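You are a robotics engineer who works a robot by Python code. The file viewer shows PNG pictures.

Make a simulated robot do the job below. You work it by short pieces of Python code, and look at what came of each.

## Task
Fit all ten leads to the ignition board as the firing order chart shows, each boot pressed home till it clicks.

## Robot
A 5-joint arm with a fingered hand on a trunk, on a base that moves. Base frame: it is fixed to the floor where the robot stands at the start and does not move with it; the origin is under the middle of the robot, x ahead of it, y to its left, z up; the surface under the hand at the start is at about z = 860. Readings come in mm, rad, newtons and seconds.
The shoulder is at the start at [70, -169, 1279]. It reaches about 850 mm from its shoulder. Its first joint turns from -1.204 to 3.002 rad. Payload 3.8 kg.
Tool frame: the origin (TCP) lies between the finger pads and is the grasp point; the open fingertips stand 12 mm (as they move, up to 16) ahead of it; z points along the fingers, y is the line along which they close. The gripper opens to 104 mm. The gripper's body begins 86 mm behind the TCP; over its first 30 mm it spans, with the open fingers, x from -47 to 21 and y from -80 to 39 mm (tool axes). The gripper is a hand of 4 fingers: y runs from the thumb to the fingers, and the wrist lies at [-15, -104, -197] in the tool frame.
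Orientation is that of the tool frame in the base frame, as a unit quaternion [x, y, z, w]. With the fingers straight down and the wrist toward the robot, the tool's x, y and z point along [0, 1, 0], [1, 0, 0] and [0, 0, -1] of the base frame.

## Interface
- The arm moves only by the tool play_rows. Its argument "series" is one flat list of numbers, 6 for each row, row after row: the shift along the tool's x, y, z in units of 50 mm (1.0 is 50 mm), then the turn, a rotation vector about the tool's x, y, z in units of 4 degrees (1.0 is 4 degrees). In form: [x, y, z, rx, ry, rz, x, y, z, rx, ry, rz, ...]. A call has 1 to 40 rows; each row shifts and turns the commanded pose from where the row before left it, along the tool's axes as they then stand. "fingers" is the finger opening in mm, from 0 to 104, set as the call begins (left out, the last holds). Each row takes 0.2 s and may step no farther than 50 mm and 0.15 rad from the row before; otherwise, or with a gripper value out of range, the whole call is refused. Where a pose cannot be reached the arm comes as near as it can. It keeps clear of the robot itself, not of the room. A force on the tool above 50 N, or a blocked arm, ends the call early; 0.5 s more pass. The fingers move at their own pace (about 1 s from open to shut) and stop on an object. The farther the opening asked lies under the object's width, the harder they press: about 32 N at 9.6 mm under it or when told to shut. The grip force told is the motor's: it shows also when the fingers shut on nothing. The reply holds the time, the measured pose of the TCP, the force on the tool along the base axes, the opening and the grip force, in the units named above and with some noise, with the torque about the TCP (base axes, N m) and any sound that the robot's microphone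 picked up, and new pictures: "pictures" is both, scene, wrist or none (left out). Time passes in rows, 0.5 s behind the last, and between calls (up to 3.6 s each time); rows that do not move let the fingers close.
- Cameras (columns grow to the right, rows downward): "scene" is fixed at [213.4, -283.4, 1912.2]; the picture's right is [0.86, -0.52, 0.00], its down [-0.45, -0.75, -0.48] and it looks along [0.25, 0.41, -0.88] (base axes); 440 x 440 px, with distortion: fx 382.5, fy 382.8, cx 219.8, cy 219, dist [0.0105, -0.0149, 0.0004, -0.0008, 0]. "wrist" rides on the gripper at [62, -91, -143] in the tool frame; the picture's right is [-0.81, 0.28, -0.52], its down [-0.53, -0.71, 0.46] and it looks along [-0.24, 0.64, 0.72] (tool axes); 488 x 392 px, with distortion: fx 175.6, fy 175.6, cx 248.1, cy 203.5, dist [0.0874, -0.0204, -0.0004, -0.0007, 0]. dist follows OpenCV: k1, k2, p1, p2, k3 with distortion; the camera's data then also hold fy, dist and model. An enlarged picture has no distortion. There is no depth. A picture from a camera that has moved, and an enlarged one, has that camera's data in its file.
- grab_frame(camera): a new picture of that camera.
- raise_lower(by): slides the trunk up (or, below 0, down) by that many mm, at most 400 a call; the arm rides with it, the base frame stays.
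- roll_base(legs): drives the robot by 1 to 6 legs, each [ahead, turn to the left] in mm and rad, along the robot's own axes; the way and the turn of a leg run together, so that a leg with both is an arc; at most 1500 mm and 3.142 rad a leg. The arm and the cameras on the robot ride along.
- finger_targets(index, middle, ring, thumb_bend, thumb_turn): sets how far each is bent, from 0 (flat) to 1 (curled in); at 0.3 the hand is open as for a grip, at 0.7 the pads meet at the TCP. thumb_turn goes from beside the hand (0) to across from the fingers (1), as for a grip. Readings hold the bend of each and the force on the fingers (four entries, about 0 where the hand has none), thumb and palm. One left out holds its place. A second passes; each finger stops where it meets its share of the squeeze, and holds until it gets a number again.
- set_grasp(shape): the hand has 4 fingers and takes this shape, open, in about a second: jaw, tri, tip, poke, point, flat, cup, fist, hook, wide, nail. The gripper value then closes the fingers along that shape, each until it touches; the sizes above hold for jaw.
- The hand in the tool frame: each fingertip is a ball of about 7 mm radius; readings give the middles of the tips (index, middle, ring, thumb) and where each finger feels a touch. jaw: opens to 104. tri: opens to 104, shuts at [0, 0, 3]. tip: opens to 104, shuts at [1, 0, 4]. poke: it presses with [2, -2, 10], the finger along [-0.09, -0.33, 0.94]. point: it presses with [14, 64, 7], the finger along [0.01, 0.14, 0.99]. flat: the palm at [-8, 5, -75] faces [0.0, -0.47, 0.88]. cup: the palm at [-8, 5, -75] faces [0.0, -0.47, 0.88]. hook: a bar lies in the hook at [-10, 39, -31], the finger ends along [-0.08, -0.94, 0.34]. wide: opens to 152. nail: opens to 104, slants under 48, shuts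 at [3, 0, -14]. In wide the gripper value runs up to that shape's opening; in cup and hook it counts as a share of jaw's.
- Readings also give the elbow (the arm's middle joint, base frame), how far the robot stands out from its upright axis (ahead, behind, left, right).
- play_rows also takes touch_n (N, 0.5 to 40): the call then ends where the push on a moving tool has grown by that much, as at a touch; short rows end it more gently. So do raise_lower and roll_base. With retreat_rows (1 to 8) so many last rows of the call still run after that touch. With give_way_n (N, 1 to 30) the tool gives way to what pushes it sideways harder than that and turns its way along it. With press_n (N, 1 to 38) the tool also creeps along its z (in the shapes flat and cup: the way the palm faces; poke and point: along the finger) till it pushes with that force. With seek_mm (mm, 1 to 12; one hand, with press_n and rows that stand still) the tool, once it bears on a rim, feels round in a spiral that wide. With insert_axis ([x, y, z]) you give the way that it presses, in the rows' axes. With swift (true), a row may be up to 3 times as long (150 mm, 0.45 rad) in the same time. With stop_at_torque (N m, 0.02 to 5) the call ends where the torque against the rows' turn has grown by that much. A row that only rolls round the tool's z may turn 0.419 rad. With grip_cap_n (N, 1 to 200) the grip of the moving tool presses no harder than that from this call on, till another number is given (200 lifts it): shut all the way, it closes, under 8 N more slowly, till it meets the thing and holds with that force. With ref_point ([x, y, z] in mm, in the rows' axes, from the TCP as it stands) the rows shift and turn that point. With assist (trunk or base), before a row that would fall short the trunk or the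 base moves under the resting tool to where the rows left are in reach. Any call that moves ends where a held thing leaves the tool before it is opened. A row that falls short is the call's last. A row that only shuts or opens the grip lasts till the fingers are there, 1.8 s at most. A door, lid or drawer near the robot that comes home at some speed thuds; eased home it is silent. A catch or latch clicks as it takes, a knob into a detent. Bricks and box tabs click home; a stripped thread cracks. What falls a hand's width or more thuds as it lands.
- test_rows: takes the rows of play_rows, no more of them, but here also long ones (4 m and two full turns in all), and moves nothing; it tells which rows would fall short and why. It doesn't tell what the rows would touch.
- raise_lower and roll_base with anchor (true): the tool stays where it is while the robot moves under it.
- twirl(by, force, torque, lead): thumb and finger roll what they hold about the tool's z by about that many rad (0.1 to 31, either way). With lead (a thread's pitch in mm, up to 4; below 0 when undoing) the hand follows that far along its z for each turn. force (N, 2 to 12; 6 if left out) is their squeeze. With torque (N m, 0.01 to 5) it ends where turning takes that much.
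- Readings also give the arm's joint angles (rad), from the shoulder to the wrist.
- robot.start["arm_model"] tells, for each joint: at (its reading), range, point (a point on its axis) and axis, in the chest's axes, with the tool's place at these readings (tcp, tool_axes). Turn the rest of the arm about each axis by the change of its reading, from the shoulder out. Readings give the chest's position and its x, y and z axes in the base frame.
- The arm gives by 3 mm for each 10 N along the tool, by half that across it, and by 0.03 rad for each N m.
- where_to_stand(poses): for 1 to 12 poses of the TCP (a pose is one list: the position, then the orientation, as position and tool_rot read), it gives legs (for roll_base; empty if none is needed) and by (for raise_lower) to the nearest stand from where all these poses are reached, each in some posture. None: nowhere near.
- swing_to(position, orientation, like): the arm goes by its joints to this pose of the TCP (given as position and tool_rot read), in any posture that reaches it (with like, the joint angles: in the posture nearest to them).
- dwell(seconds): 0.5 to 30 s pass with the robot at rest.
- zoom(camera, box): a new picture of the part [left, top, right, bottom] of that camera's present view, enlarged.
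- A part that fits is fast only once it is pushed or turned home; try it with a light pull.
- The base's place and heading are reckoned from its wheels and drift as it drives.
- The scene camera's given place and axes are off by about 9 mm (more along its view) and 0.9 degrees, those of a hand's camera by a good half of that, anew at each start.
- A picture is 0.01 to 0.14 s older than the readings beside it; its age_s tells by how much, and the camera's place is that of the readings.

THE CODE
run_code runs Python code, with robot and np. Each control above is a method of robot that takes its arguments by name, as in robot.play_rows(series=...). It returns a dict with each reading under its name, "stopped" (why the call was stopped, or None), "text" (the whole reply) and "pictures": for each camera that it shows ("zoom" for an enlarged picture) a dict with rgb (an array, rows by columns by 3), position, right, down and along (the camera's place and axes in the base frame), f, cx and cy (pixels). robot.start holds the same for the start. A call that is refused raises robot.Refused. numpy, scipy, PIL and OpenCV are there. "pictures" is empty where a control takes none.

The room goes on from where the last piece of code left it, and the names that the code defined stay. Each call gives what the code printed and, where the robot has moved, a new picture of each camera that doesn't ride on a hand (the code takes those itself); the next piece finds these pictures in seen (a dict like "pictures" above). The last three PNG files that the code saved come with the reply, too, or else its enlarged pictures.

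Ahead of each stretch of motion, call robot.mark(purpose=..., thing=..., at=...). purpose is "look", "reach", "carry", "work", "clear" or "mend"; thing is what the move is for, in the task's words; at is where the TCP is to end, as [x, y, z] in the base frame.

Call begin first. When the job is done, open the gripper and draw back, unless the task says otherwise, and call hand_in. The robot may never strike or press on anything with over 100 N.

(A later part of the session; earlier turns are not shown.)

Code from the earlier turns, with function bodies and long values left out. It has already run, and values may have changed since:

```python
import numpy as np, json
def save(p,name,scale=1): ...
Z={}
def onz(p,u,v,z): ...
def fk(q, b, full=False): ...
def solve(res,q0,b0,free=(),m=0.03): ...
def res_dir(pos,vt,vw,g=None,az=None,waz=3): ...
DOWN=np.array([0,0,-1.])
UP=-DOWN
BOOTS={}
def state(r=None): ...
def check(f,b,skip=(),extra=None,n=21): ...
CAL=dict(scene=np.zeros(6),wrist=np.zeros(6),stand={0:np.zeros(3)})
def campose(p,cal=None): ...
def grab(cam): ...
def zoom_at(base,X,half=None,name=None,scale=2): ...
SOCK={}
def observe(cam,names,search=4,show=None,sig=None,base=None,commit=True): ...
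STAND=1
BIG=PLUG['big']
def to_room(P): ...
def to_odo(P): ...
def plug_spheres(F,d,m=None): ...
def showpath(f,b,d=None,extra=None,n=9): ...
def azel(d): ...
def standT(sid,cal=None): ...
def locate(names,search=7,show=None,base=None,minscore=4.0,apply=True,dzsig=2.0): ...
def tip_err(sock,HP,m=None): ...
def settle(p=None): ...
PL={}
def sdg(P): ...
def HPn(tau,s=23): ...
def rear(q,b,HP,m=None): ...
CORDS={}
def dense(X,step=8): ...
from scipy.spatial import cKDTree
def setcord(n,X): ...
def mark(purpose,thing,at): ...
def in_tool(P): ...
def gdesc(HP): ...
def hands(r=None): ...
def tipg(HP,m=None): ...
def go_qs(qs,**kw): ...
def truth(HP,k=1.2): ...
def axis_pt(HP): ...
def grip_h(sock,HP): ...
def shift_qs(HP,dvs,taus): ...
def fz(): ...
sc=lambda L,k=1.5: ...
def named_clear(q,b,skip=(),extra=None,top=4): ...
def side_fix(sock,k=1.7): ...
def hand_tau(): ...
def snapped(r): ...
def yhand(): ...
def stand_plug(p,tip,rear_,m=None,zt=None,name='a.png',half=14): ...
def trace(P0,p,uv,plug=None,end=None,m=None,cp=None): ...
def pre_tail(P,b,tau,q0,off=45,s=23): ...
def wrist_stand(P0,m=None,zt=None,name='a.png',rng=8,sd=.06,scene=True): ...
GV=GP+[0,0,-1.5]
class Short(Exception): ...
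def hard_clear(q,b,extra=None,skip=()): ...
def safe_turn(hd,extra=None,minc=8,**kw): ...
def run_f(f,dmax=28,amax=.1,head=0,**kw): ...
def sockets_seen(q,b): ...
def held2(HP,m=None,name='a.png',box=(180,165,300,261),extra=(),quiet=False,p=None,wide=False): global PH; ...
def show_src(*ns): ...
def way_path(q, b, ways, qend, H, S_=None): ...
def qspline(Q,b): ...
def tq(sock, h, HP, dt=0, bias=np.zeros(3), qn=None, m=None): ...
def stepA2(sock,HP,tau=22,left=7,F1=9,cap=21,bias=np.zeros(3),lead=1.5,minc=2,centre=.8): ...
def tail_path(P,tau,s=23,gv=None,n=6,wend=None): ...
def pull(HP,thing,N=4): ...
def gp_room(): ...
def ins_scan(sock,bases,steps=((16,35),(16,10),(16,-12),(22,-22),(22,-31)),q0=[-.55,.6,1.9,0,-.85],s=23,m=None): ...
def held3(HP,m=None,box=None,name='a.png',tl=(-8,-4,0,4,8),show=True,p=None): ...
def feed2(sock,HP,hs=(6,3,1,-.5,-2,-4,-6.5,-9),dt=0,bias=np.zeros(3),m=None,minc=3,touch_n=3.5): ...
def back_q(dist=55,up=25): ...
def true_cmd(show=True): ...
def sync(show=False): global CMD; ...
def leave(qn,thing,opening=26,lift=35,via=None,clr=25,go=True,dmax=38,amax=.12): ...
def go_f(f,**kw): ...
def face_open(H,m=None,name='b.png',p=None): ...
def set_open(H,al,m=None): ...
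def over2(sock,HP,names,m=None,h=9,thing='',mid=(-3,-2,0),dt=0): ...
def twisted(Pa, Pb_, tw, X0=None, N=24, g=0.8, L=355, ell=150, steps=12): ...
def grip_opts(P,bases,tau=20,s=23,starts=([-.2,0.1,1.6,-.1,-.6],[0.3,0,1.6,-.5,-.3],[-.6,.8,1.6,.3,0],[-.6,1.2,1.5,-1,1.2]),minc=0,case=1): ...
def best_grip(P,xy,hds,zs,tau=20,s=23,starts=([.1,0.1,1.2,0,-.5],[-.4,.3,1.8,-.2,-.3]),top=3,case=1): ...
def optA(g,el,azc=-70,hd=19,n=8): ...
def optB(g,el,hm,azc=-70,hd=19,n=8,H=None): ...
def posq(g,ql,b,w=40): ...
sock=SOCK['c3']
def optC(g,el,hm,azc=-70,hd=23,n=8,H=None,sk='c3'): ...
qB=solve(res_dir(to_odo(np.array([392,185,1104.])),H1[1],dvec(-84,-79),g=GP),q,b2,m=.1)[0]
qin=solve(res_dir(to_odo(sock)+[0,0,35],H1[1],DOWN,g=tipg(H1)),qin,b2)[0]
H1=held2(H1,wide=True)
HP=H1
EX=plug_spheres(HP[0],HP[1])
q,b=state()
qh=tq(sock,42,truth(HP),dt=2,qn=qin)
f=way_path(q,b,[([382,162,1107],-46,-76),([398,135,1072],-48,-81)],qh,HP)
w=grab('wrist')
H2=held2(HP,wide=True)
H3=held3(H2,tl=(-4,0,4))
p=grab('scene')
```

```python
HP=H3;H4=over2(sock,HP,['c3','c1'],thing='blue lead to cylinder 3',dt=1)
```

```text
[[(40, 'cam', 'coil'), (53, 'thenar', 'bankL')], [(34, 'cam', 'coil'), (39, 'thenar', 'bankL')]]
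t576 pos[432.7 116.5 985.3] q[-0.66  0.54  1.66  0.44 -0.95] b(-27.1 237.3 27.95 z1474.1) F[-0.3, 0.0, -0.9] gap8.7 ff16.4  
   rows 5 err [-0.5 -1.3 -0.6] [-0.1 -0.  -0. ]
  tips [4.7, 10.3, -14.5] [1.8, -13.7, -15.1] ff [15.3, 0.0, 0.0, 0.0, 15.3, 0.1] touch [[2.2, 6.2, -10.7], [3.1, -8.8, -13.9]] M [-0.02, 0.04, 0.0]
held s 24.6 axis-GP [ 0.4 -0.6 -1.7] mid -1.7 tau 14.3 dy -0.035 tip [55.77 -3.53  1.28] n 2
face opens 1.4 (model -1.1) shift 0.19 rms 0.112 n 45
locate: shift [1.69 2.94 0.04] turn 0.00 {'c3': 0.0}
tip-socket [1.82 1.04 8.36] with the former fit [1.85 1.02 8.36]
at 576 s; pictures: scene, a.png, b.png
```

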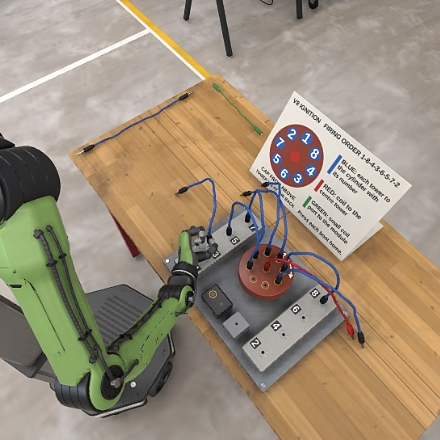

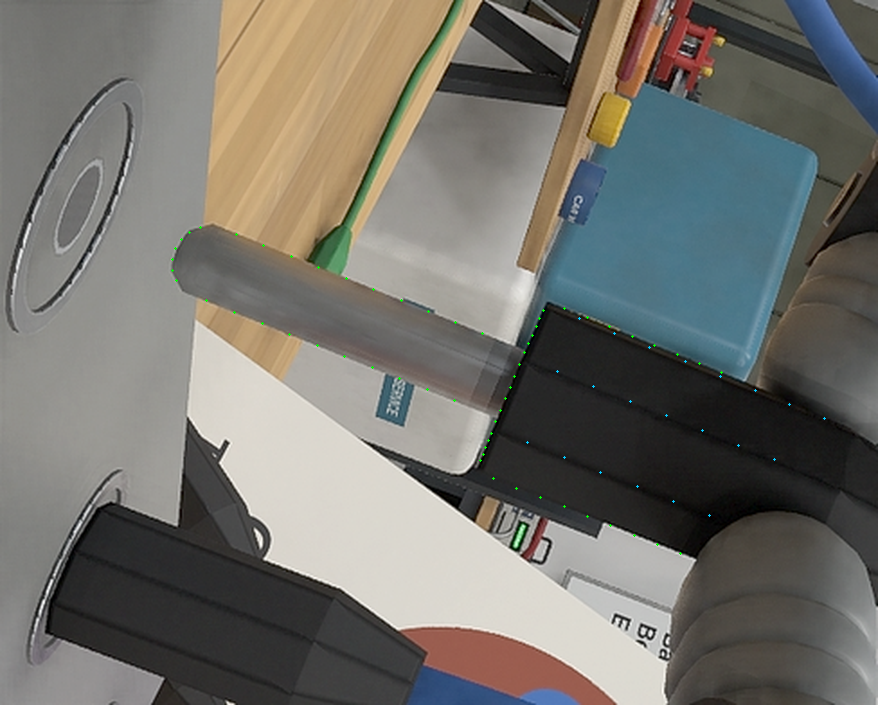

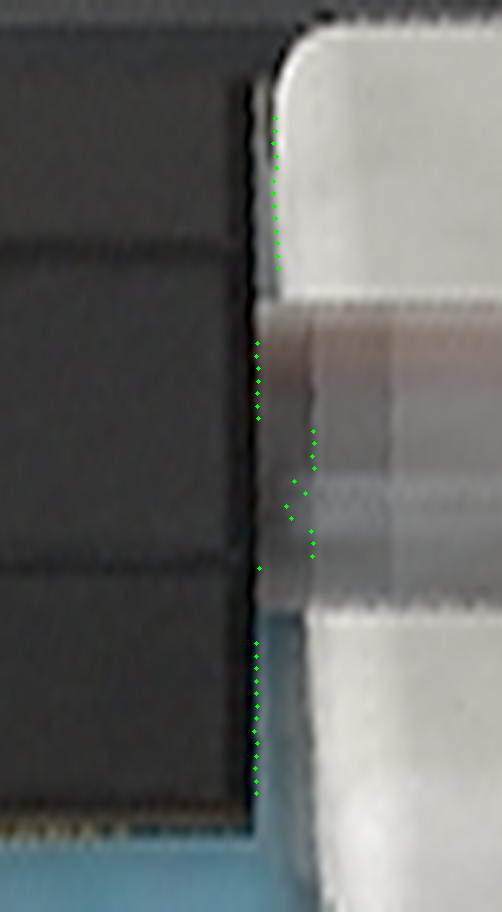

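```python
show_src('observe')
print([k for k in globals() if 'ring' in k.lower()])
```

```text
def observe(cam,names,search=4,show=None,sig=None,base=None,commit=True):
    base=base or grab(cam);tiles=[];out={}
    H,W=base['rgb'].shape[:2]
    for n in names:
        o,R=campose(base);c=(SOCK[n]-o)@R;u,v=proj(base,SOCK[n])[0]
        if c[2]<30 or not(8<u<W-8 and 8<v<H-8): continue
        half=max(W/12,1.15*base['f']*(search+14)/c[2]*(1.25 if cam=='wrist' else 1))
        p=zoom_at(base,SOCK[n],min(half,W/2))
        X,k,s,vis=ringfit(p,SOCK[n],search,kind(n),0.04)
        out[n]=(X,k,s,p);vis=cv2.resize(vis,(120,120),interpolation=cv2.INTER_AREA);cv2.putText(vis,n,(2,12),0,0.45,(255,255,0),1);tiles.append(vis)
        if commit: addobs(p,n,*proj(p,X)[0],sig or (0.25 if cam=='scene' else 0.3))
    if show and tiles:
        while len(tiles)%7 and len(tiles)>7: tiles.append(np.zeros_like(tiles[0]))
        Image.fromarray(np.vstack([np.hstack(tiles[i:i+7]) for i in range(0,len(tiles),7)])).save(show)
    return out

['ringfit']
at 576 s; pictures: none, as the robot has not moved
```

```python
show_src('ringfit')
for i in range(2):
    o=observe('wrist',['c3','c1','c5'],4,commit=False)
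    for n,(X,k,s,p_) in o.items(): print(n,X-SOCK[n],k,s,np.linalg.norm(campose(p_)[0]-SOCK[n]),campose(p_)[0])
```

```text
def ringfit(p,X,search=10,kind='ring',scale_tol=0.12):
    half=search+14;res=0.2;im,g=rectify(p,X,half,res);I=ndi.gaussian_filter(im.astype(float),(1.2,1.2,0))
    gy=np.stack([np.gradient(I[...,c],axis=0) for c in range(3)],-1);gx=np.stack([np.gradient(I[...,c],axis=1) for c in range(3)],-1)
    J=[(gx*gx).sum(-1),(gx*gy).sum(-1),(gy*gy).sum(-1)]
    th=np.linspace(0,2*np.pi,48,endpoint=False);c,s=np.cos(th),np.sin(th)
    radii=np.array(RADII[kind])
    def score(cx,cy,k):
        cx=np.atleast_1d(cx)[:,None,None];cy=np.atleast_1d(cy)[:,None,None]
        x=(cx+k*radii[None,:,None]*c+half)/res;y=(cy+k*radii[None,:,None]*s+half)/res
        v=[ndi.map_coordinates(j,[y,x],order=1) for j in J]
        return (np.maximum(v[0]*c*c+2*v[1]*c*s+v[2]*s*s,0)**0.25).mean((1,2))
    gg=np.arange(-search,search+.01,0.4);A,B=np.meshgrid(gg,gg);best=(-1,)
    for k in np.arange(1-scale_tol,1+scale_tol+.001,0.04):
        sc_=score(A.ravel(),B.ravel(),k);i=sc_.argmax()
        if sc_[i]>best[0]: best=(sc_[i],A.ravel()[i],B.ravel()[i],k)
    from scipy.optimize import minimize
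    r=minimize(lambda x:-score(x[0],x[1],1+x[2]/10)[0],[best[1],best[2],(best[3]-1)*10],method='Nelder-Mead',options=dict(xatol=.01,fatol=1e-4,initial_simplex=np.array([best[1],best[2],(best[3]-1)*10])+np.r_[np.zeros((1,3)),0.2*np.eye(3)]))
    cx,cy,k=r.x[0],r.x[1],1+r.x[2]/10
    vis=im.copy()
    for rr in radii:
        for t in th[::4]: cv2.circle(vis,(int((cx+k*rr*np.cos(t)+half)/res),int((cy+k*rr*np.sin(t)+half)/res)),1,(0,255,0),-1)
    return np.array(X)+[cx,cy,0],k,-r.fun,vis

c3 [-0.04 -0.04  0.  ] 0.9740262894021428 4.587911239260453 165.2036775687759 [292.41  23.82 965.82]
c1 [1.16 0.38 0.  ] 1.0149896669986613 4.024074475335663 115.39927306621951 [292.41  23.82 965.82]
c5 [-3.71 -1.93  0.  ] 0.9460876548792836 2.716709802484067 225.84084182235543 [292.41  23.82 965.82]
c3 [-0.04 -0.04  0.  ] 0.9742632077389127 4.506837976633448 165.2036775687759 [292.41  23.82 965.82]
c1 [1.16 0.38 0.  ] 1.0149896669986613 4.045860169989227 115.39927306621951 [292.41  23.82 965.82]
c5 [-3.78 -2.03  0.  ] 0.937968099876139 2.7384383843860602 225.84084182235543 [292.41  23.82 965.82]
at 576 s; pictures: 1829_zoom.png, 1830_zoom.png, 1831_zoom.png
```

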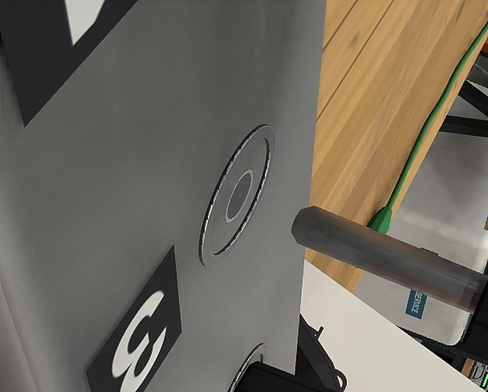

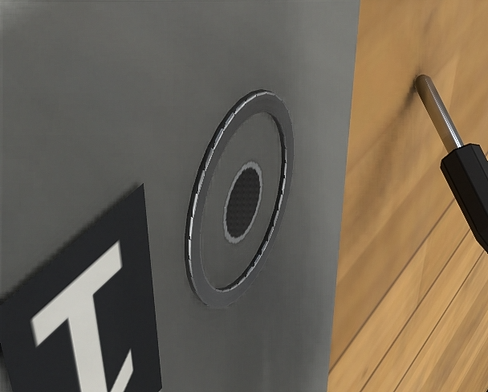

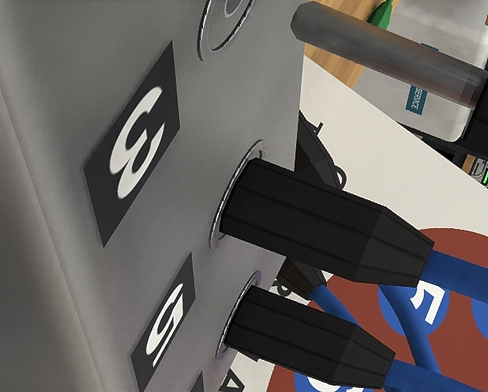

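```python
for dz_ in(.6,3):
    x=locate(['c3','c1'],search=4,minscore=3.3,dzsig=dz_,apply=False)
locate(['c3','c1'],search=4,minscore=3.3,dzsig=1.5);print(tip_err(sock,truth(H4)),CAL['stand'][STAND])
```

```text
locate: shift [-1.87 -1.56  0.61] turn 0.05 {'c3': 0.07, 'c1': 0.04}
locate: shift [-2.02 -1.74  0.71] turn 0.10 {'c3': 0.04, 'c1': 0.03}
locate: shift [-1.99 -1.71  0.69] turn 0.09 {'c3': 0.04, 'c1': 0.04}
[-0.18 -0.6   9.05] [-1.85 -2.14  0.03 -0.31]
at 576 s; pictures: 1837_zoom.png, 1839_zoom.png, 1840_zoom.png
```

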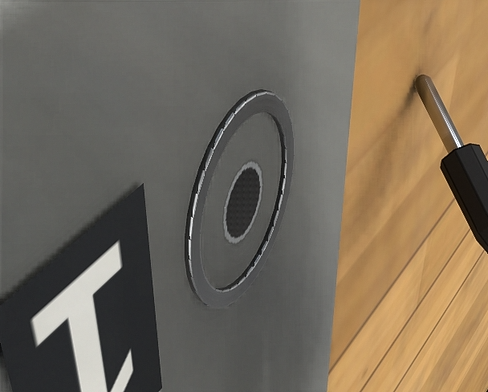

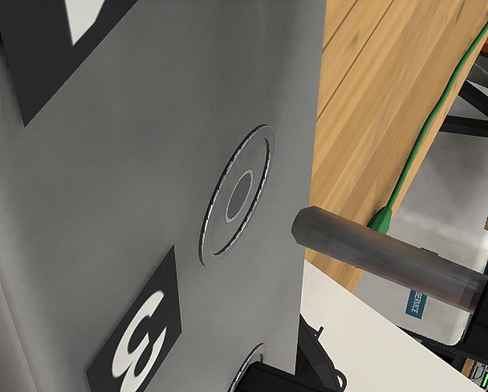

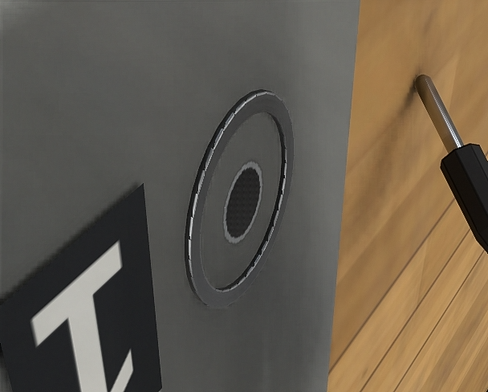

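```python
HP=H4;sync();mark('work','press the blue boot into cylinder 3',to_odo(sock)+[12,0,20]);r=feed2(sock,HP,dt=1)
```

```text
clear (22, 'thenar', 'bankL')
t578 pos[434.2 115.4 967.7] q[-0.62  0.48  1.6   0.45 -0.99] b(-27.0 237.2 27.95 z1474.1) F[-0.2, 0.0, 0.8] gap8.7 ff15.9  
   rows 8 err [ 1.3 -2.2 -0.3] [0.  0.  0.1]
  tips [4.7, 10.3, -14.5] [2.8, -14.4, -15.8] ff [15.2, 0.1, 0.0, 0.0, 15.4, 0.0] touch [[1.4, 6.0, -10.2], [3.0, -9.4, -14.4]] M [0.02, 0.02, -0.02]
tip-socket [-0.15  1.32 -7.84]
at 578 s; pictures: scene, a.png
```

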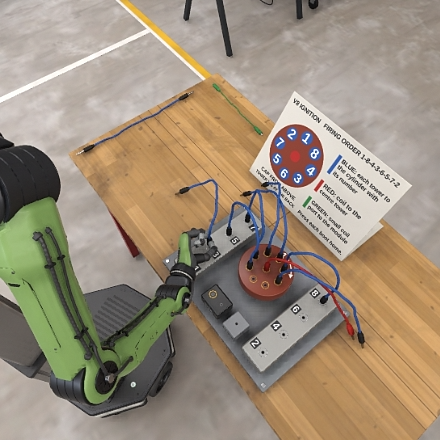

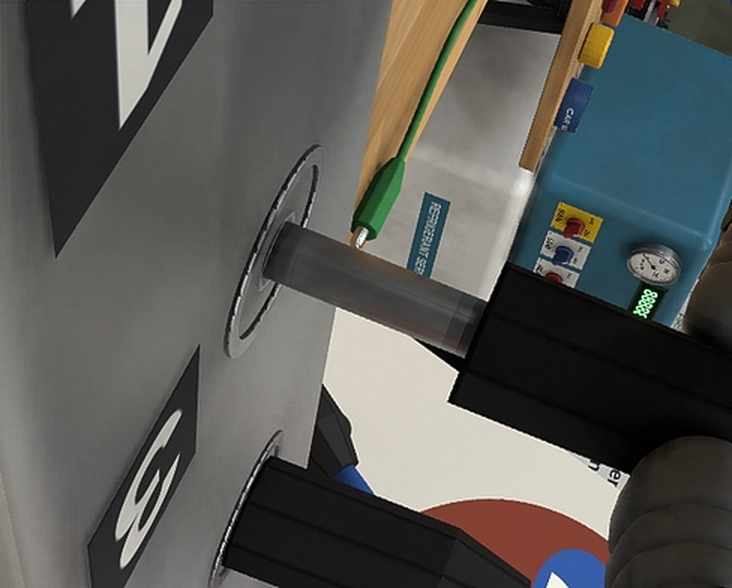

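```python
sync();r=stepA2(sock,HP,tau=22,bias=-1.0*yhand(),left=8)
zoom_at(grab('wrist'),sock+[0,0,10],41,'a.png',1.5);
```

```text
gh [ 0.56  1.36 46.71] clear [(21, 'thenar', 'bankL'), (19, 'thenar', 'bankL'), (18, 'thenar', 'bankL'), (17, 'thenar', 'bankL'), (14, 'thenar', 'bankL'), (11, 'thenar', 'bankL')]
t580 pos[434.  115.5 953.2] q[-0.62  0.47  1.62  0.33 -0.91] b(-30.0 238.1 27.96 z1474.7) F[0.2, 1.1, 11.0] gap8.7 ff21.1  ['mean force: [0.89, 1.05, 10.89]']
   rows 8 err [1.1 2.5 4.4] [-0.6 -0.4  0.2]
  tips [4.3, 11.6, -13.4] [2.1, -13.3, -15.0] ff [20.0, 0.1, 0.0, 0.0, 18.4, 0.0] touch [[3.7, 7.5, -11.6], [1.8, -9.3, -13.0]] M [0.04, 0.1, -0.01]
  grip pt [ 0.82  1.1  32.85] s 24.6
  moment at pin [ 0.02 -0.  ] shift [-0.  -0.2]
at 580 s; pictures: scene, a.png
```

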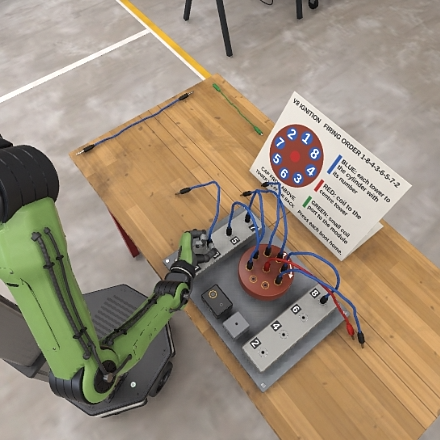

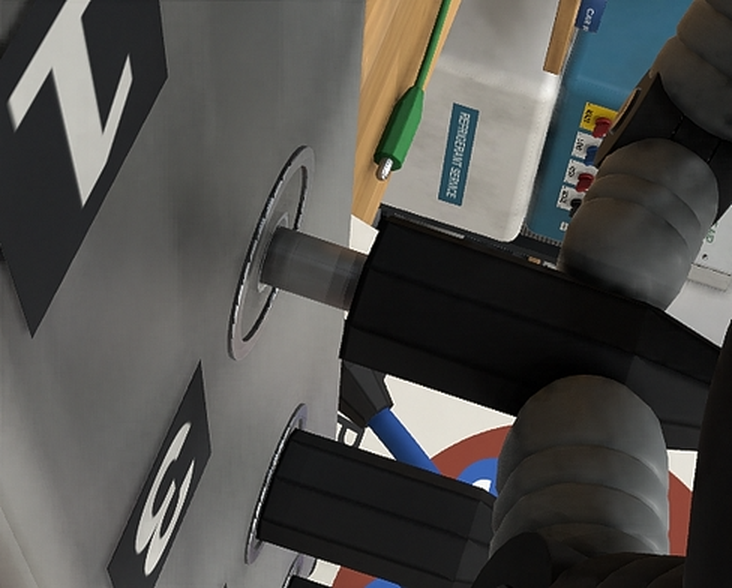

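```python
def stepB2(sock,HP,left=9,N=18,lat=.2,dtau=0,minc=1):
    c,s=axis_pt(HP);dF=N-fz()[2];dv=side_fix(sock);t0=hand_tau();D=np.array([0,0,-left-.48*dF])-lat*dF*yhand();n=max(3,int(np.ceil(-D[2]/2)));U=np.arange(1,n+1)/n
    qs=shift_qs(HP,[dv*min(1,3*u)+D*np.array([u*u,u*u,u]) for u in U],t0+dtau*np.minimum(1,U*1.5));cl=hard_clear(qs[-3],state()[1],None,('tip',));print('clear',cl,'tau',t0)
    if cl[0]<minc: raise Short('stepB not clear')
    r=go_qs(qs+[qs[-1]]*2);hands();settle();print('  grip pt',grip_h(sock,HP),'s %.1f'%s);side_fix(sock);return r
sync();r=stepB2(sock,HP,left=9,N=18,dtau=3);print(snapped(r))
zoom_at(grab('wrist'),sock+[0,0,10],41,'a.png',1.5);
```

```text
moment at pin [ 0.02 -0.  ] shift [-0.  -0.2]
clear (9, 'thenar', 'bankL') tau 21.648022845253646
t582 pos[433.  115.1 942.7] q[-0.61  0.45  1.62  0.28 -0.88] b(-30.4 238.6 27.96 z1474.7) F[1.3, 2.1, 13.9] gap9.1 ff21.0  ['mean force: [0.79, 3.24, 13.91]', 'heard: snap']
   rows 9 err [0.1 4.2 6.8] [-0.7 -0.5  0.5]
  tips [4.3, 11.6, -13.4] [2.1, -13.3, -15.0] ff [21.5, 0.0, 0.1, 0.0, 18.0, 0.0] touch [[3.6, 7.5, -11.8], [2.9, -9.2, -13.1]] M [0.02, 0.11, -0.03]
  grip pt [ 0.46 -0.44 23.01] s 24.6
  moment at pin [-0.06 -0.03] shift [-0.4  0.7]
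True
at 582 s; pictures: scene, a.png
```

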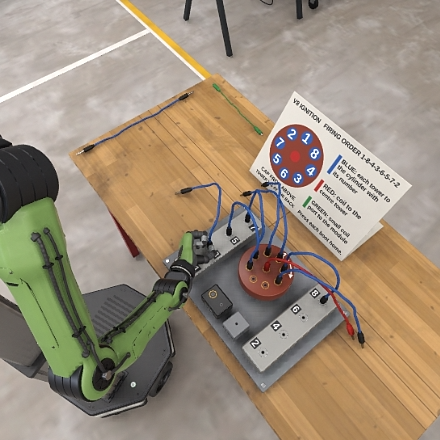

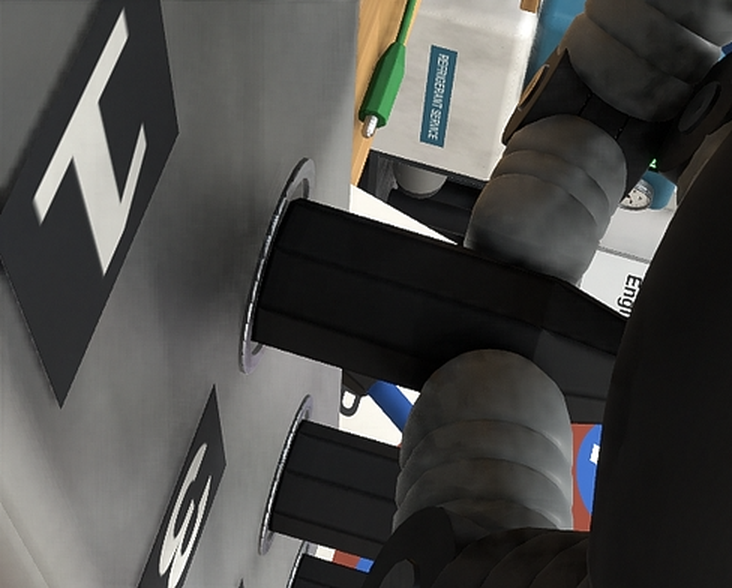

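```python
sync();r=pull(HP,'the boot in cylinder 3');zoom_at(grab('wrist'),sock+[0,0,10],41,'a.png',1.5)
p=grab('scene');zoom_at(p,np.array([440,270,940.]),45,'b.png',2);
```

```text
t583 pos[433.9 115.2 943.2] q[-0.61  0.46  1.64  0.25 -0.88] b(-27.4 236.8 27.96 z1475.5) F[0.2, 2.1, 1.7] gap8.6 ff21.3  ['mean force: [1.2, 2.0, 1.21]']
   rows 6 err [0.9 0.3 0.3] [-0.1 -0.1  0. ]
t584 pos[433.7 114.7 943.5] q[-0.61  0.46  1.64  0.24 -0.88] b(-27.2 236.1 27.94 z1476.5) F[-1.3, 0.6, -4.3] gap8.9 ff21.1  ['mean force: [-1.04, 0.53, -4.65]']
   rows 4 err [ 0.1 -2.1 -2.3] [ 0.2 -0.  -0.2]
moved [0.34 1.31 1.26]
at 584 s; pictures: scene, a.png, b.png
```

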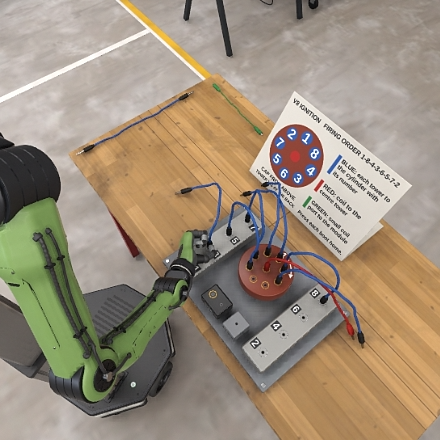

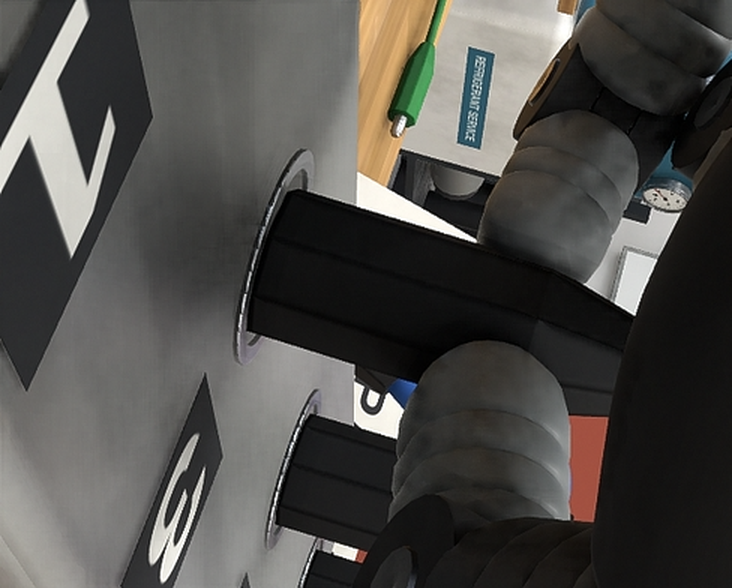

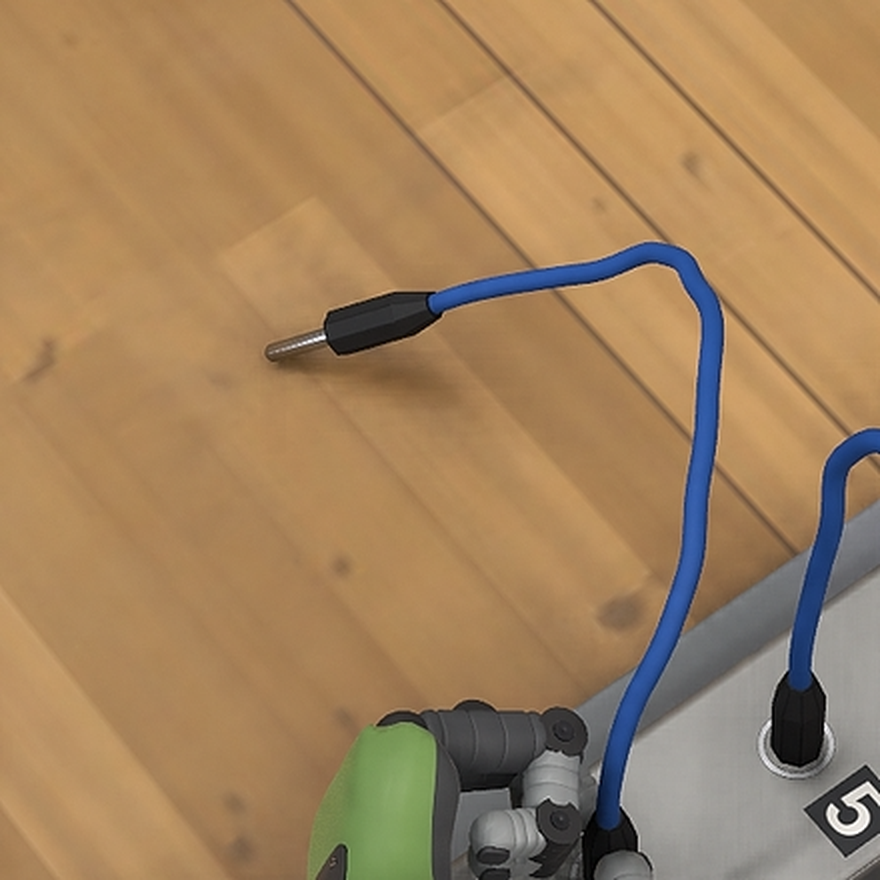

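```python
BOOTS['c3']=SOCK['c3'];pz_=Z['b.png']
Pt=stand_plug(pz_,sc((270,352),2),sc((438,303),2));PL['L5t']=Pt
uv=sc([(608,826),(618,750),(650,670),(690,590),(700,490),(710,390),(712,310),(685,262),(650,252),(600,270),(520,282),(438,303)],2)
X,T=trace(SOCK['c3']+[0,0,40],pz_,uv,plug=Pt);print(X[::2].round());setcord('L3c',X);T3=T
bxy=state()[1][:2].copy()
o=best_grip(Pt,bxy,(18,20,22,25,28),(1400,1420,1440,1474),tau=18,top=20,starts=([0,0,1.6,-.8,-.6],))
o=ins_scan(SOCK['t3'],[(*bxy,h,z) for h in(20,22,24,26,28) for z in(1400,1440,1474)],steps=((17,35),(17,10),(17,-9),(22,-22),(22,-31)))
```

```text
face [445.83 358.9  877.26] az 144.9 el -32.3 fit 81/99 0.07
top 1033 rms 1.3
[[ 415.  125.  962.]
 [ 431.  133. 1002.]
 [ 460.  156. 1027.]
 [ 488.  189. 1033.]
 [ 508.  226. 1019.]
 [ 517.  260.  992.]
 [ 512.  289.  959.]
 [ 498.  315.  927.]
 [ 474.  339.  899.]
 [ 446.  359.  877.]]
     hd 22 z 1420 [ 0.07 -0.14  1.59 -1.03 -0.67] z [-49. -75.] sv75 (23, 'tip', 'table')
     hd 22 z 1440 [ 0.07 -0.13  1.51 -0.97 -0.66] z [-50. -75.] sv75 (23, 'tip', 'table')
     hd 22 z 1474 [ 0.09 -0.12  1.37 -0.85 -0.65] z [-52. -75.] sv75 (23, 'tip', 'table')
     hd 25 z 1400 [ 0.05 -0.09  1.68 -1.12 -0.6 ] z [-52. -75.] sv74 (23, 'tip', 'table')
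     hd 25 z 1420 [ 0.05 -0.09  1.61 -1.05 -0.59] z [-53. -75.] sv74 (23, 'tip', 'table')
     hd 25 z 1440 [ 0.06 -0.09  1.54 -0.99 -0.59] z [-54. -75.] sv74 (23, 'tip', 'table')
     hd 25 z 1474 [ 0.07 -0.08  1.4  -0.87 -0.58] z [-55. -75.] sv75 (22, 'tip', 'table')
     hd 28 z 1400 [ 0.04 -0.04  1.71 -1.14 -0.52] z [-57. -75.] sv72 (22, 'tip', 'table')
     hd 28 z 1420 [ 0.04 -0.04  1.64 -1.08 -0.52] z [-57. -75.] sv73 (22, 'tip', 'table')
     hd 28 z 1440 [ 0.04 -0.04  1.57 -1.01 -0.52] z [-57. -75.] sv73 (22, 'tip', 'table')
     hd 28 z 1474 [ 0.06 -0.03  1.43 -0.89 -0.52] z [-58. -75.] sv74 (22, 'tip', 'table')
xy [-27. 236.] hd 20 z 1400 [-0.64  1.06  1.4   0.73 -0.51] zaz [28, 21, 16, 13, 10] [24, 22, 16, 15, 13] ('finger', 'boott5') sv82
xy [-27. 236.] hd 20 z 1440 [-0.58  0.9   1.39  0.58 -0.57] zaz [17, 11, 6, 2, -1] [22, 18, 11, 8, 7] ('finger', 'boott5') sv70
xy [-27. 236.] hd 20 z 1474 [-0.51  0.77  1.33  0.51 -0.64] zaz [8, 2, -2, -6, -8] [18, 13, 7, 5, 5] ('finger', 'boott5') sv64
xy [-27. 236.] hd 22 z 1400 [-0.66  1.08  1.33  0.84 -0.52] zaz [31, 25, 20, 17, 14] [21, 21, 17, 17, 14] ('tip', 'cap') sv87
xy [-27. 236.] hd 22 z 1440 [-0.6   0.93  1.33  0.69 -0.57] zaz [21, 15, 10, 6, 4] [24, 20, 13, 11, 9] ('finger', 'boott5') sv73
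xy [-27. 236.] hd 22 z 1474 [-0.53  0.8   1.27  0.61 -0.63] zaz [12, 6, 2, -2, -4] [20, 16, 9, 6, 6] ('finger', 'boott5') sv66
xy [-27. 236.] hd 24 z 1400 [-0.68  1.09  1.27  0.93 -0.53] zaz [35, 28, 24, 21, 18] [19, 20, 16, 16, 14] ('tip', 'cap') sv91
xy [-27. 236.] hd 24 z 1440 [-0.62  0.95  1.26  0.78 -0.57] zaz [25, 18, 14, 10, 8] [26, 21, 15, 13, 12] ('finger', 'boott5') sv76
xy [-27. 236.] hd 24 z 1474 [-0.55  0.82  1.22  0.7  -0.62] zaz [16, 10, 6, 2, 0] [21, 18, 11, 8, 7] ('finger', 'boott5') sv67
xy [-27. 236.] hd 26 z 1400 [-0.7   1.1   1.21  1.02 -0.54] zaz [38, 32, 27, 24, 22] [17, 19, 15, 15, 14] ('tip', 'cap') sv93
xy [-27. 236.] hd 26 z 1440 [-0.64  0.96  1.2   0.88 -0.57] zaz [28, 22, 17, 14, 12] [24, 22, 17, 15, 14] ('finger', 'boott5') sv78
xy [-27. 236.] hd 26 z 1474 [-0.57  0.84  1.16  0.79 -0.61] zaz [19, 13, 9, 6, 4] [23, 19, 13, 10, 9] ('finger', 'boott5') sv69
xy [-27. 236.] hd 28 z 1400 [-0.72  1.11  1.14  1.11 -0.55] zaz [40, 34, 30, 27, 25] [15, 18, 14, 14, 14] ('tip', 'boott4') sv93
xy [-27. 236.] hd 28 z 1440 [-0.65  0.97  1.14  0.96 -0.58] zaz [31, 25, 20, 17, 15] [22, 21, 17, 17, 14] ('tip', 'cap') sv80
xy [-27. 236.] hd 28 z 1474 [-0.59  0.86  1.1   0.87 -0.61] zaz [22, 16, 12, 9, 7] [25, 20, 15, 13, 11] ('finger', 'boott5') sv70
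at 584 s; pictures: a.png
```

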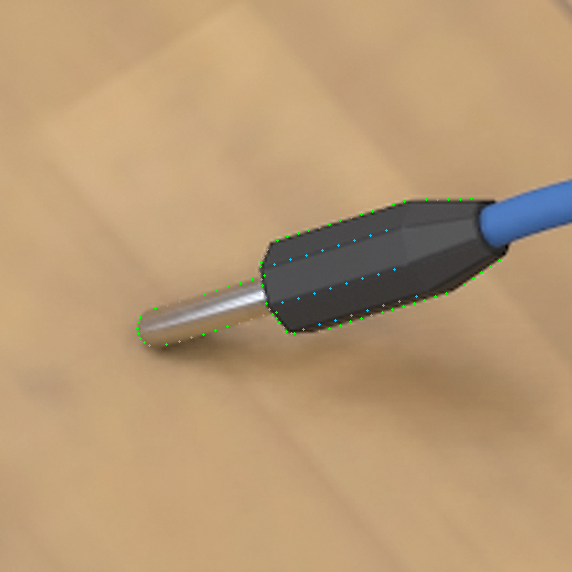

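```python
def rodsim(Pa,X0,path,g=.8,L=355,ell=150,N=24,tw0=0,obst=(),rc=3.3,show=True):
    # path: list of (rear of the held boot, pin direction, material vector), room frame
    from scipy.optimize import minimize as mz
    s0=np.r_[0,np.cumsum(np.linalg.norm(np.diff(X0,axis=0),axis=1))];Xi=np.c_[[np.interp(np.linspace(0,min(L,s0[-1]),N+1),s0,X0[:,i]) for i in range(3)]].T
    T=np.diff(Xi,axis=0);T/=np.linalg.norm(T,axis=1)[:,None];ds=L/N;EI=ell**3;n0=np.array([1.,0,0]);kk=np.full(N+1,EI/ds);kk[[0,-1]]*=2
    OB=np.vstack([dense(CORDS[n],4) for n in obst]) if obst else None;tr=cKDTree(OB) if obst else None
    def hol(T,d,m):
        A=np.vstack([UP,T,d]);u=n0.copy()
        for a,b_ in zip(A[:-1],A[1:]): u=u-(u@b_)/(1+a@b_)*(a+b_)
        return np.arctan2(np.cross(u,m)@d,u@m)
    h0=hol(T,*path[0][1:])-np.radians(tw0);tw=np.radians(tw0);out=[]
    for Pb_,d,m in path:
        def f(x):
            V=x.reshape(-1,3);nv=np.linalg.norm(V,axis=1)[:,None];T=V/nv;A=np.vstack([UP,T,d]);D=np.diff(A,axis=0);X=Pa+np.cumsum(T*ds,0);r=X[-1]-Pb_
            h=tw+(hol(T,d,m)-h0-tw+np.pi)%(2*np.pi)-np.pi;tq_=g*EI/L*h;E=.5*(kk*(D*D).sum(1)).sum()+ds*(X[:,2]-900).sum()+60*r@r+.5*tq_*h
            gT=kk[:-1,None]*D[:-1]-kk[1:,None]*D[1:];gX=np.zeros_like(X);gX[:,2]=ds;gX[-1]+=120*r
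            sd,gs=sdg(X);pen=np.minimum(sd-rc,0);E+=30*(pen**2).sum();gX+=60*pen[:,None]*gs
            if tr is not None:
                dd,j=tr.query(X);pen=np.minimum(dd-14,0);E+=30*(pen**2).sum();gX+=60*(pen/dd)[:,None]*(X-OB[j])
            gT+=np.cumsum(gX[::-1],0)[::-1]*ds
            kb=2*np.cross(A[:-1],A[1:])/(1+(A[:-1]*A[1:]).sum(1))[:,None];gT+=SG2*tq_*(kb[:-1]+kb[1:])/2
            return E/1e4,((gT-T*(gT*T).sum(1)[:,None])/nv).ravel()/1e4
        if not out and 'chk' in show_ if isinstance(show,list) else False: pass
        r=mz(f,T.ravel(),jac=True,method='L-BFGS-B',options=dict(maxiter=400,maxcor=40));T=r.x.reshape(-1,3);T/=np.linalg.norm(T,axis=1)[:,None]
        tw=tw+(hol(T,d,m)-h0-tw+np.pi)%(2*np.pi)-np.pi;X=np.vstack([Pa,Pa+np.cumsum(T*ds,0)]);M=2*EI/ds*np.cross(T[-1],d)*4e-7
        DD=np.linalg.norm(X[:,None]-X[None],axis=2);sf=DD[np.abs(np.subtract.outer(np.arange(N+1),np.arange(N+1)))>7].min();out.append((X,np.degrees(tw),M,sf,np.linalg.norm(X[-1]-Pb_)))
    global _f,_T;_f,_T=f,T
    if show:
        for (X,t_,M,sf,e),p_ in list(zip(out,path))[::max(1,len(path)//12)]+[(out[-1],path[-1])]: print('  rear',p_[0].round(),'twist %.0f top %.0f self %.0f M %.3f gap %.0f'%(t_,X[:,2].max(),sf,np.linalg.norm(M),e),'mid',X[N//2].round())
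    return out
def rodpath(legs,H,m=None,n=24):
    B_,o_=standT(STAND);m=m or BIG;out=[]
    for L_ in legs:
        for s in np.linspace(0,1,n+1)[(1 if out else 0):]:
            q_,b_=(L_[1](s),L_[2]) if L_[0]=='q' else (L_[1],L_[2]+(L_[3]-L_[2])*s);t,R=fk(q_,b_);d=B_@R@H[1];y=B_@R[:,1];y=y-d*(y@d);out.append((to_room(t+R@(H[0]-m['L']*H[1])),d,y/np.linalg.norm(y)))
    return out
q,b=state();Hs=HPn(18,23.5);qg,qp=pre_tail(Pt,b,18,[.06,-.03,1.43,-.89,-.52],off=38);sock=SOCK['t3']
qh=solve(res_dir(to_odo(sock)+[0,0,35],Hs[1],DOWN,g=tipg(Hs)),[-.59,.86,1.1,.87,-.61],b)[0]
f=way_path(qg,b,[([440,330,940],140,-45),([345,255,1000],140,-70),([305,130,1025],180,-80),([365,10,1040],240,-83)],qh,Hs)
SG2=1;o=rodsim(SOCK['c3']+[0,0,40],CORDS['L3c'],rodpath([('q',f,b)],Hs,n=36),obst=('L5c',))
x=_T.ravel()+.02*np.random.randn(_T.size);e0,g0=_f(x);dx=1e-6*np.random.randn(x.size);print((_f(x+dx)[0]-e0),g0@dx)
```

```text
grasp [ 0.05 -0.03  1.43 -0.85 -0.5 ] 0.0 [(7, 'curl', 'cordL3c'), (23, 'tip', 'table'), (115, 'tip', 'plate')] pre [ 0.02 -0.06  1.58 -0.96 -0.52] 0.0 [(33, 'tip', 'cordL3c'), (60, 'tip', 'table')]
[[ 0.05 -0.03  1.43 -0.85 -0.5 ]
 [-0.19 -0.05  1.73 -0.64 -0.69]
 [-0.66 -0.09  2.05 -0.23 -1.12]
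 [-1.01  0.7   2.01  0.31 -0.86]
 [-1.04  1.2   1.5   1.01 -0.8 ]
 [-0.67  1.03  1.11  1.11 -0.61]]
  rear [473. 340. 898.] twist 3 top 1033 self 106 M 0.009 gap 1 mid [ 502.  228. 1017.]
  rear [458. 326. 940.] twist -0 top 1061 self 109 M 0.004 gap 3 mid [ 489.  216. 1057.]
  rear [421. 315. 977.] twist 18 top 1089 self 107 M 0.003 gap 3 mid [ 459.  205. 1089.]
  rear [ 380.  292. 1001.] twist 47 top 1111 self 105 M 0.003 gap 4 mid [ 427.  187. 1110.]
  rear [ 348.  248. 1016.] twist 76 top 1126 self 102 M 0.003 gap 4 mid [ 405.  157. 1122.]
  rear [ 327.  197. 1029.] twist 105 top 1137 self 98 M 0.003 gap 5 mid [ 399.  123. 1128.]
  rear [ 314.  157. 1039.] twist 127 top 1142 self 98 M 0.001 gap 5 mid [ 403.  103. 1129.]
  rear [ 307.  122. 1041.] twist 146 top 1143 self 98 M 0.001 gap 5 mid [ 409.   96. 1128.]
  rear [ 313.   81. 1043.] twist 171 top 1143 self 98 M 0.001 gap 5 mid [ 419.   88. 1127.]
  rear [ 341.   36. 1050.] twist 206 top 1144 self 98 M 0.002 gap 5 mid [ 440.   79. 1125.]
  rear [ 386.   -3. 1060.] twist 253 top 1145 self 99 M 0.006 gap 4 mid [ 466.   76. 1119.]
  rear [ 437.  -34. 1061.] twist 306 top 1139 self 101 M 0.009 gap 4 mid [ 483.   73. 1112.]
  rear [ 481.  -55. 1052.] twist 361 top 1129 self 104 M 0.013 gap 4 mid [ 484.   66. 1108.]
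  rear [ 481.  -55. 1052.] twist 361 top 1129 self 104 M 0.013 gap 4 mid [ 484.   66. 1108.]
3.3809696731168515e-06 3.379972309867799e-06
at 584 s; pictures: none, as the robot has not moved
```

```python
sync();q,b=state();q1=back_q(32,14);q2=posq([385,205,995],q1+(qp-q1)*.35,b);q3=posq([432,312,972],q1+(qp-q1)*.78,b)
f=qspline([q,q1,q2,q3,qp],b);showpath(f,b,None,None,12)
```

```text
0.00 [419. 115. 949.]  [-0.61  0.46  1.64  0.24 -0.88] (1.3, 'curl', 'bootc3')
0.09 [389. 116. 961.]  [-0.71  0.47  1.73  0.24 -0.89] (21.6, 'tip', 'bootc3')
0.18 [376. 135. 974.]  [-0.73  0.44  1.82  0.18 -0.86] (31.6, 'tip', 'bootc3')
0.27 [380. 164. 985.]  [-0.7   0.35  1.9   0.06 -0.81] (40.2, 'tip', 'bootc3')
0.36 [391. 195. 996.]  [-0.64  0.25  1.96 -0.08 -0.76] (52.1, 'tip', 'bootc3')
0.45 [ 404.  223. 1001.]  [-0.56  0.17  1.99 -0.23 -0.71] (70.8, 'tip', 'cordL3c')
0.55 [ 417.  248. 1000.]  [-0.48  0.09  1.99 -0.38 -0.67] (86.6, 'curl', 'cordL3c')
0.64 [428. 271. 993.]  [-0.39  0.04  1.97 -0.51 -0.64] (81.7, 'curl', 'cordL3c')
0.73 [439. 292. 981.]  [-0.29 -0.    1.91 -0.64 -0.6 ] (70.7, 'tip', 'cordL3c')
0.82 [449. 312. 964.]  [-0.19 -0.03  1.82 -0.76 -0.58] (56.0, 'tip', 'cordL3c')
0.91 [459. 329. 946.]  [-0.09 -0.05  1.71 -0.86 -0.55] (41.7, 'tip', 'cordL3c')
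1.00 [468. 344. 930.]  [ 0.02 -0.06  1.58 -0.96 -0.52] (33.2, 'tip', 'cordL3c')
at 584 s; pictures: scene
```

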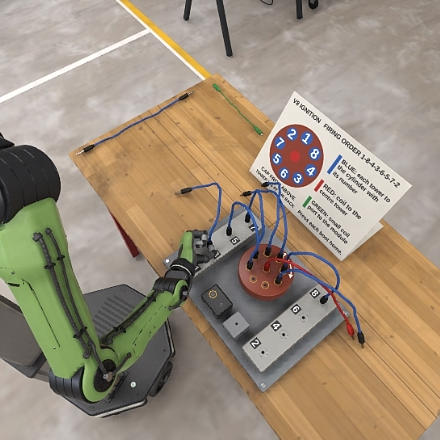

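```python
mark('reach','free end of the blue lead for tower 3',fk(qg,b)[0]);go_f(f,head=1,fingers=26,dmax=32,amax=.11)
Pw=wrist_stand(Pt);print(gdesc(in_tool(Pw)))
```

```text
t588 pos[474.2 341.3 917.7] q[ 0.02 -0.05  1.59 -0.96 -0.52] b(-27.8 235.9 27.95 z1474.7) F[0.1, 0.1, -0.3] gap26.6 ff0.1  
   rows 15 err [1.1 1.2 0.7] [0.  0.1 0.1]
face [443.46 359.89 878.39] az 143.6 el -34.4 fit 74/94 tip 5 0.10 moved [-2.37  0.99  1.13]
s 39.0 axis-GP [-11.2  -1.5  30.8] mid -0.9 tau 20.0 dy 0.018
at 589 s; pictures: scene, a.png
```

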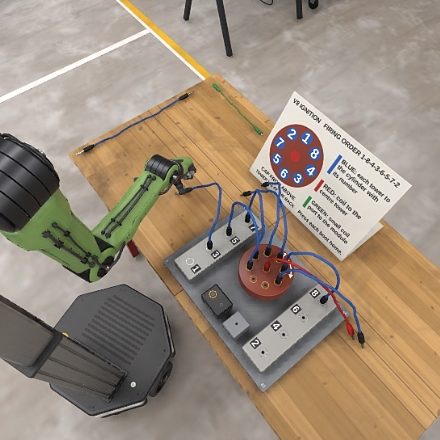

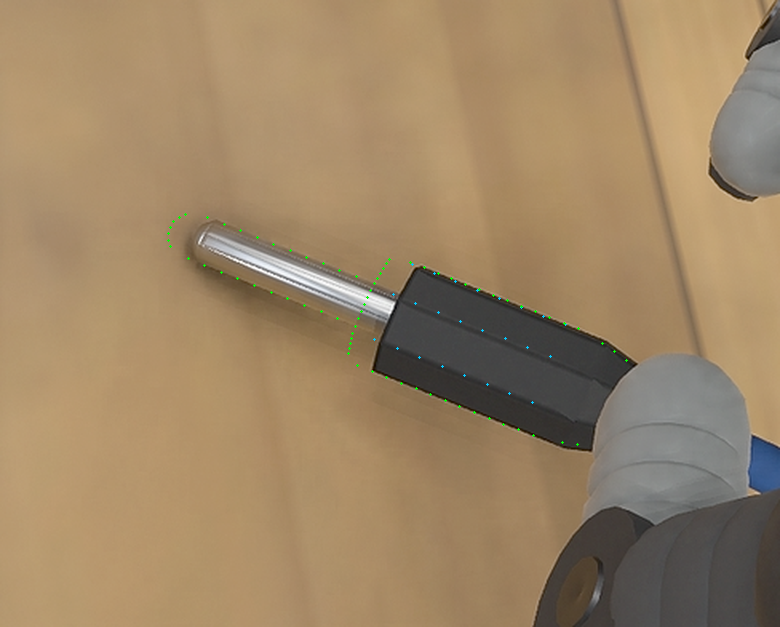

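```python
Pw=wrist_stand((Pw[0]-4.2*Pw[1]+[0,0,-2.4],Pw[1],Pw[2]),rng=0);print(gdesc(in_tool(Pw)))
```

```text
face [447.37 358.46 878.04] az 143.7 el -33.7 fit 68/96 tip 5 0.06 moved [ 1.12  0.63 -0.33]
s 35.5 axis-GP [-11.8  -0.1  33.7] mid -0.9 tau 19.3 dy 0.015
at 589 s; pictures: a.png
```

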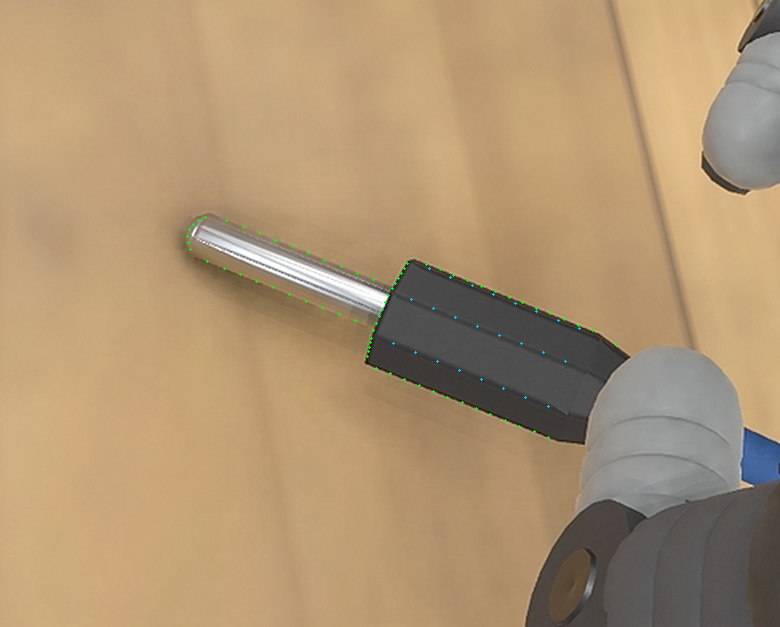

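```python
sync();qs=tail_path(Pw,18.5,23.5,gv=GV+[0,0,.8]);r=go_qs(qs,touch_n=6);hands();settle()
P2=wrist_stand(Pw,rng=0);print(gdesc(in_tool(P2)))
```

```text
[ 0.02 -0.05  1.55 -0.93 -0.51] [-0.3  0.  28.7] tau 19 dy 0.01 [(26, 'tip', 'cordL3c'), (52, 'tip', 'table')]
[ 0.02 -0.04  1.52 -0.89 -0.51] [-0.1  0.  19.2] tau 19 dy 0.01 [(18, 'tip', 'cordL3c'), (42, 'tip', 'table')]
[ 0.03 -0.04  1.48 -0.86 -0.51] [ 0.  -0.  10.7] tau 19 dy 0.00 [(13, 'tip', 'cordL3c'), (34, 'tip', 'table')]
[ 0.03 -0.04  1.46 -0.83 -0.5 ] [ 0.  -0.   4.6] tau 19 dy 0.00 [(10, 'tip', 'cordL3c'), (28, 'tip', 'table')]
[ 0.03 -0.03  1.44 -0.82 -0.5 ] [ 0.  -0.   1.1] tau 19 dy 0.00 [(8, 'curl', 'cordL3c'), (25, 'tip', 'table')]
[ 0.03 -0.03  1.44 -0.82 -0.5 ] [-0.  0.  0.] tau 19 dy 0.00 [(7, 'curl', 'cordL3c'), (24, 'tip', 'table')]
res 0.0 [-49. -75.] [-47. -75.]
t591 pos[480.  331.3 880.2] q[ 0.03 -0.03  1.44 -0.83 -0.5 ] b(-27.5 236.0 27.95 z1474.7) F[-0.3, 0.0, 0.0] gap26.6 ff0.0  
   rows 6 err [ 0.1 -1.3  0.8] [ 0.4 -0.1 -0.1]
  tips [1.7, 20.1, -12.8] [1.9, -22.0, -15.4] ff [0.0, 0.1, 0.1, 0.0, 0.0, 0.0] touch None M [-0.01, 0.03, -0.01]
face [447.97 359.53 877.12] az 143.9 el -33.2 fit 63/83 tip 5 0.06 moved [ 0.6   1.07 -0.92]
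s 23.7 axis-GP [-0.1  0.9  0.3] mid -0.9 tau 18.1 dy 0.002
at 591 s; pictures: scene, a.png
```

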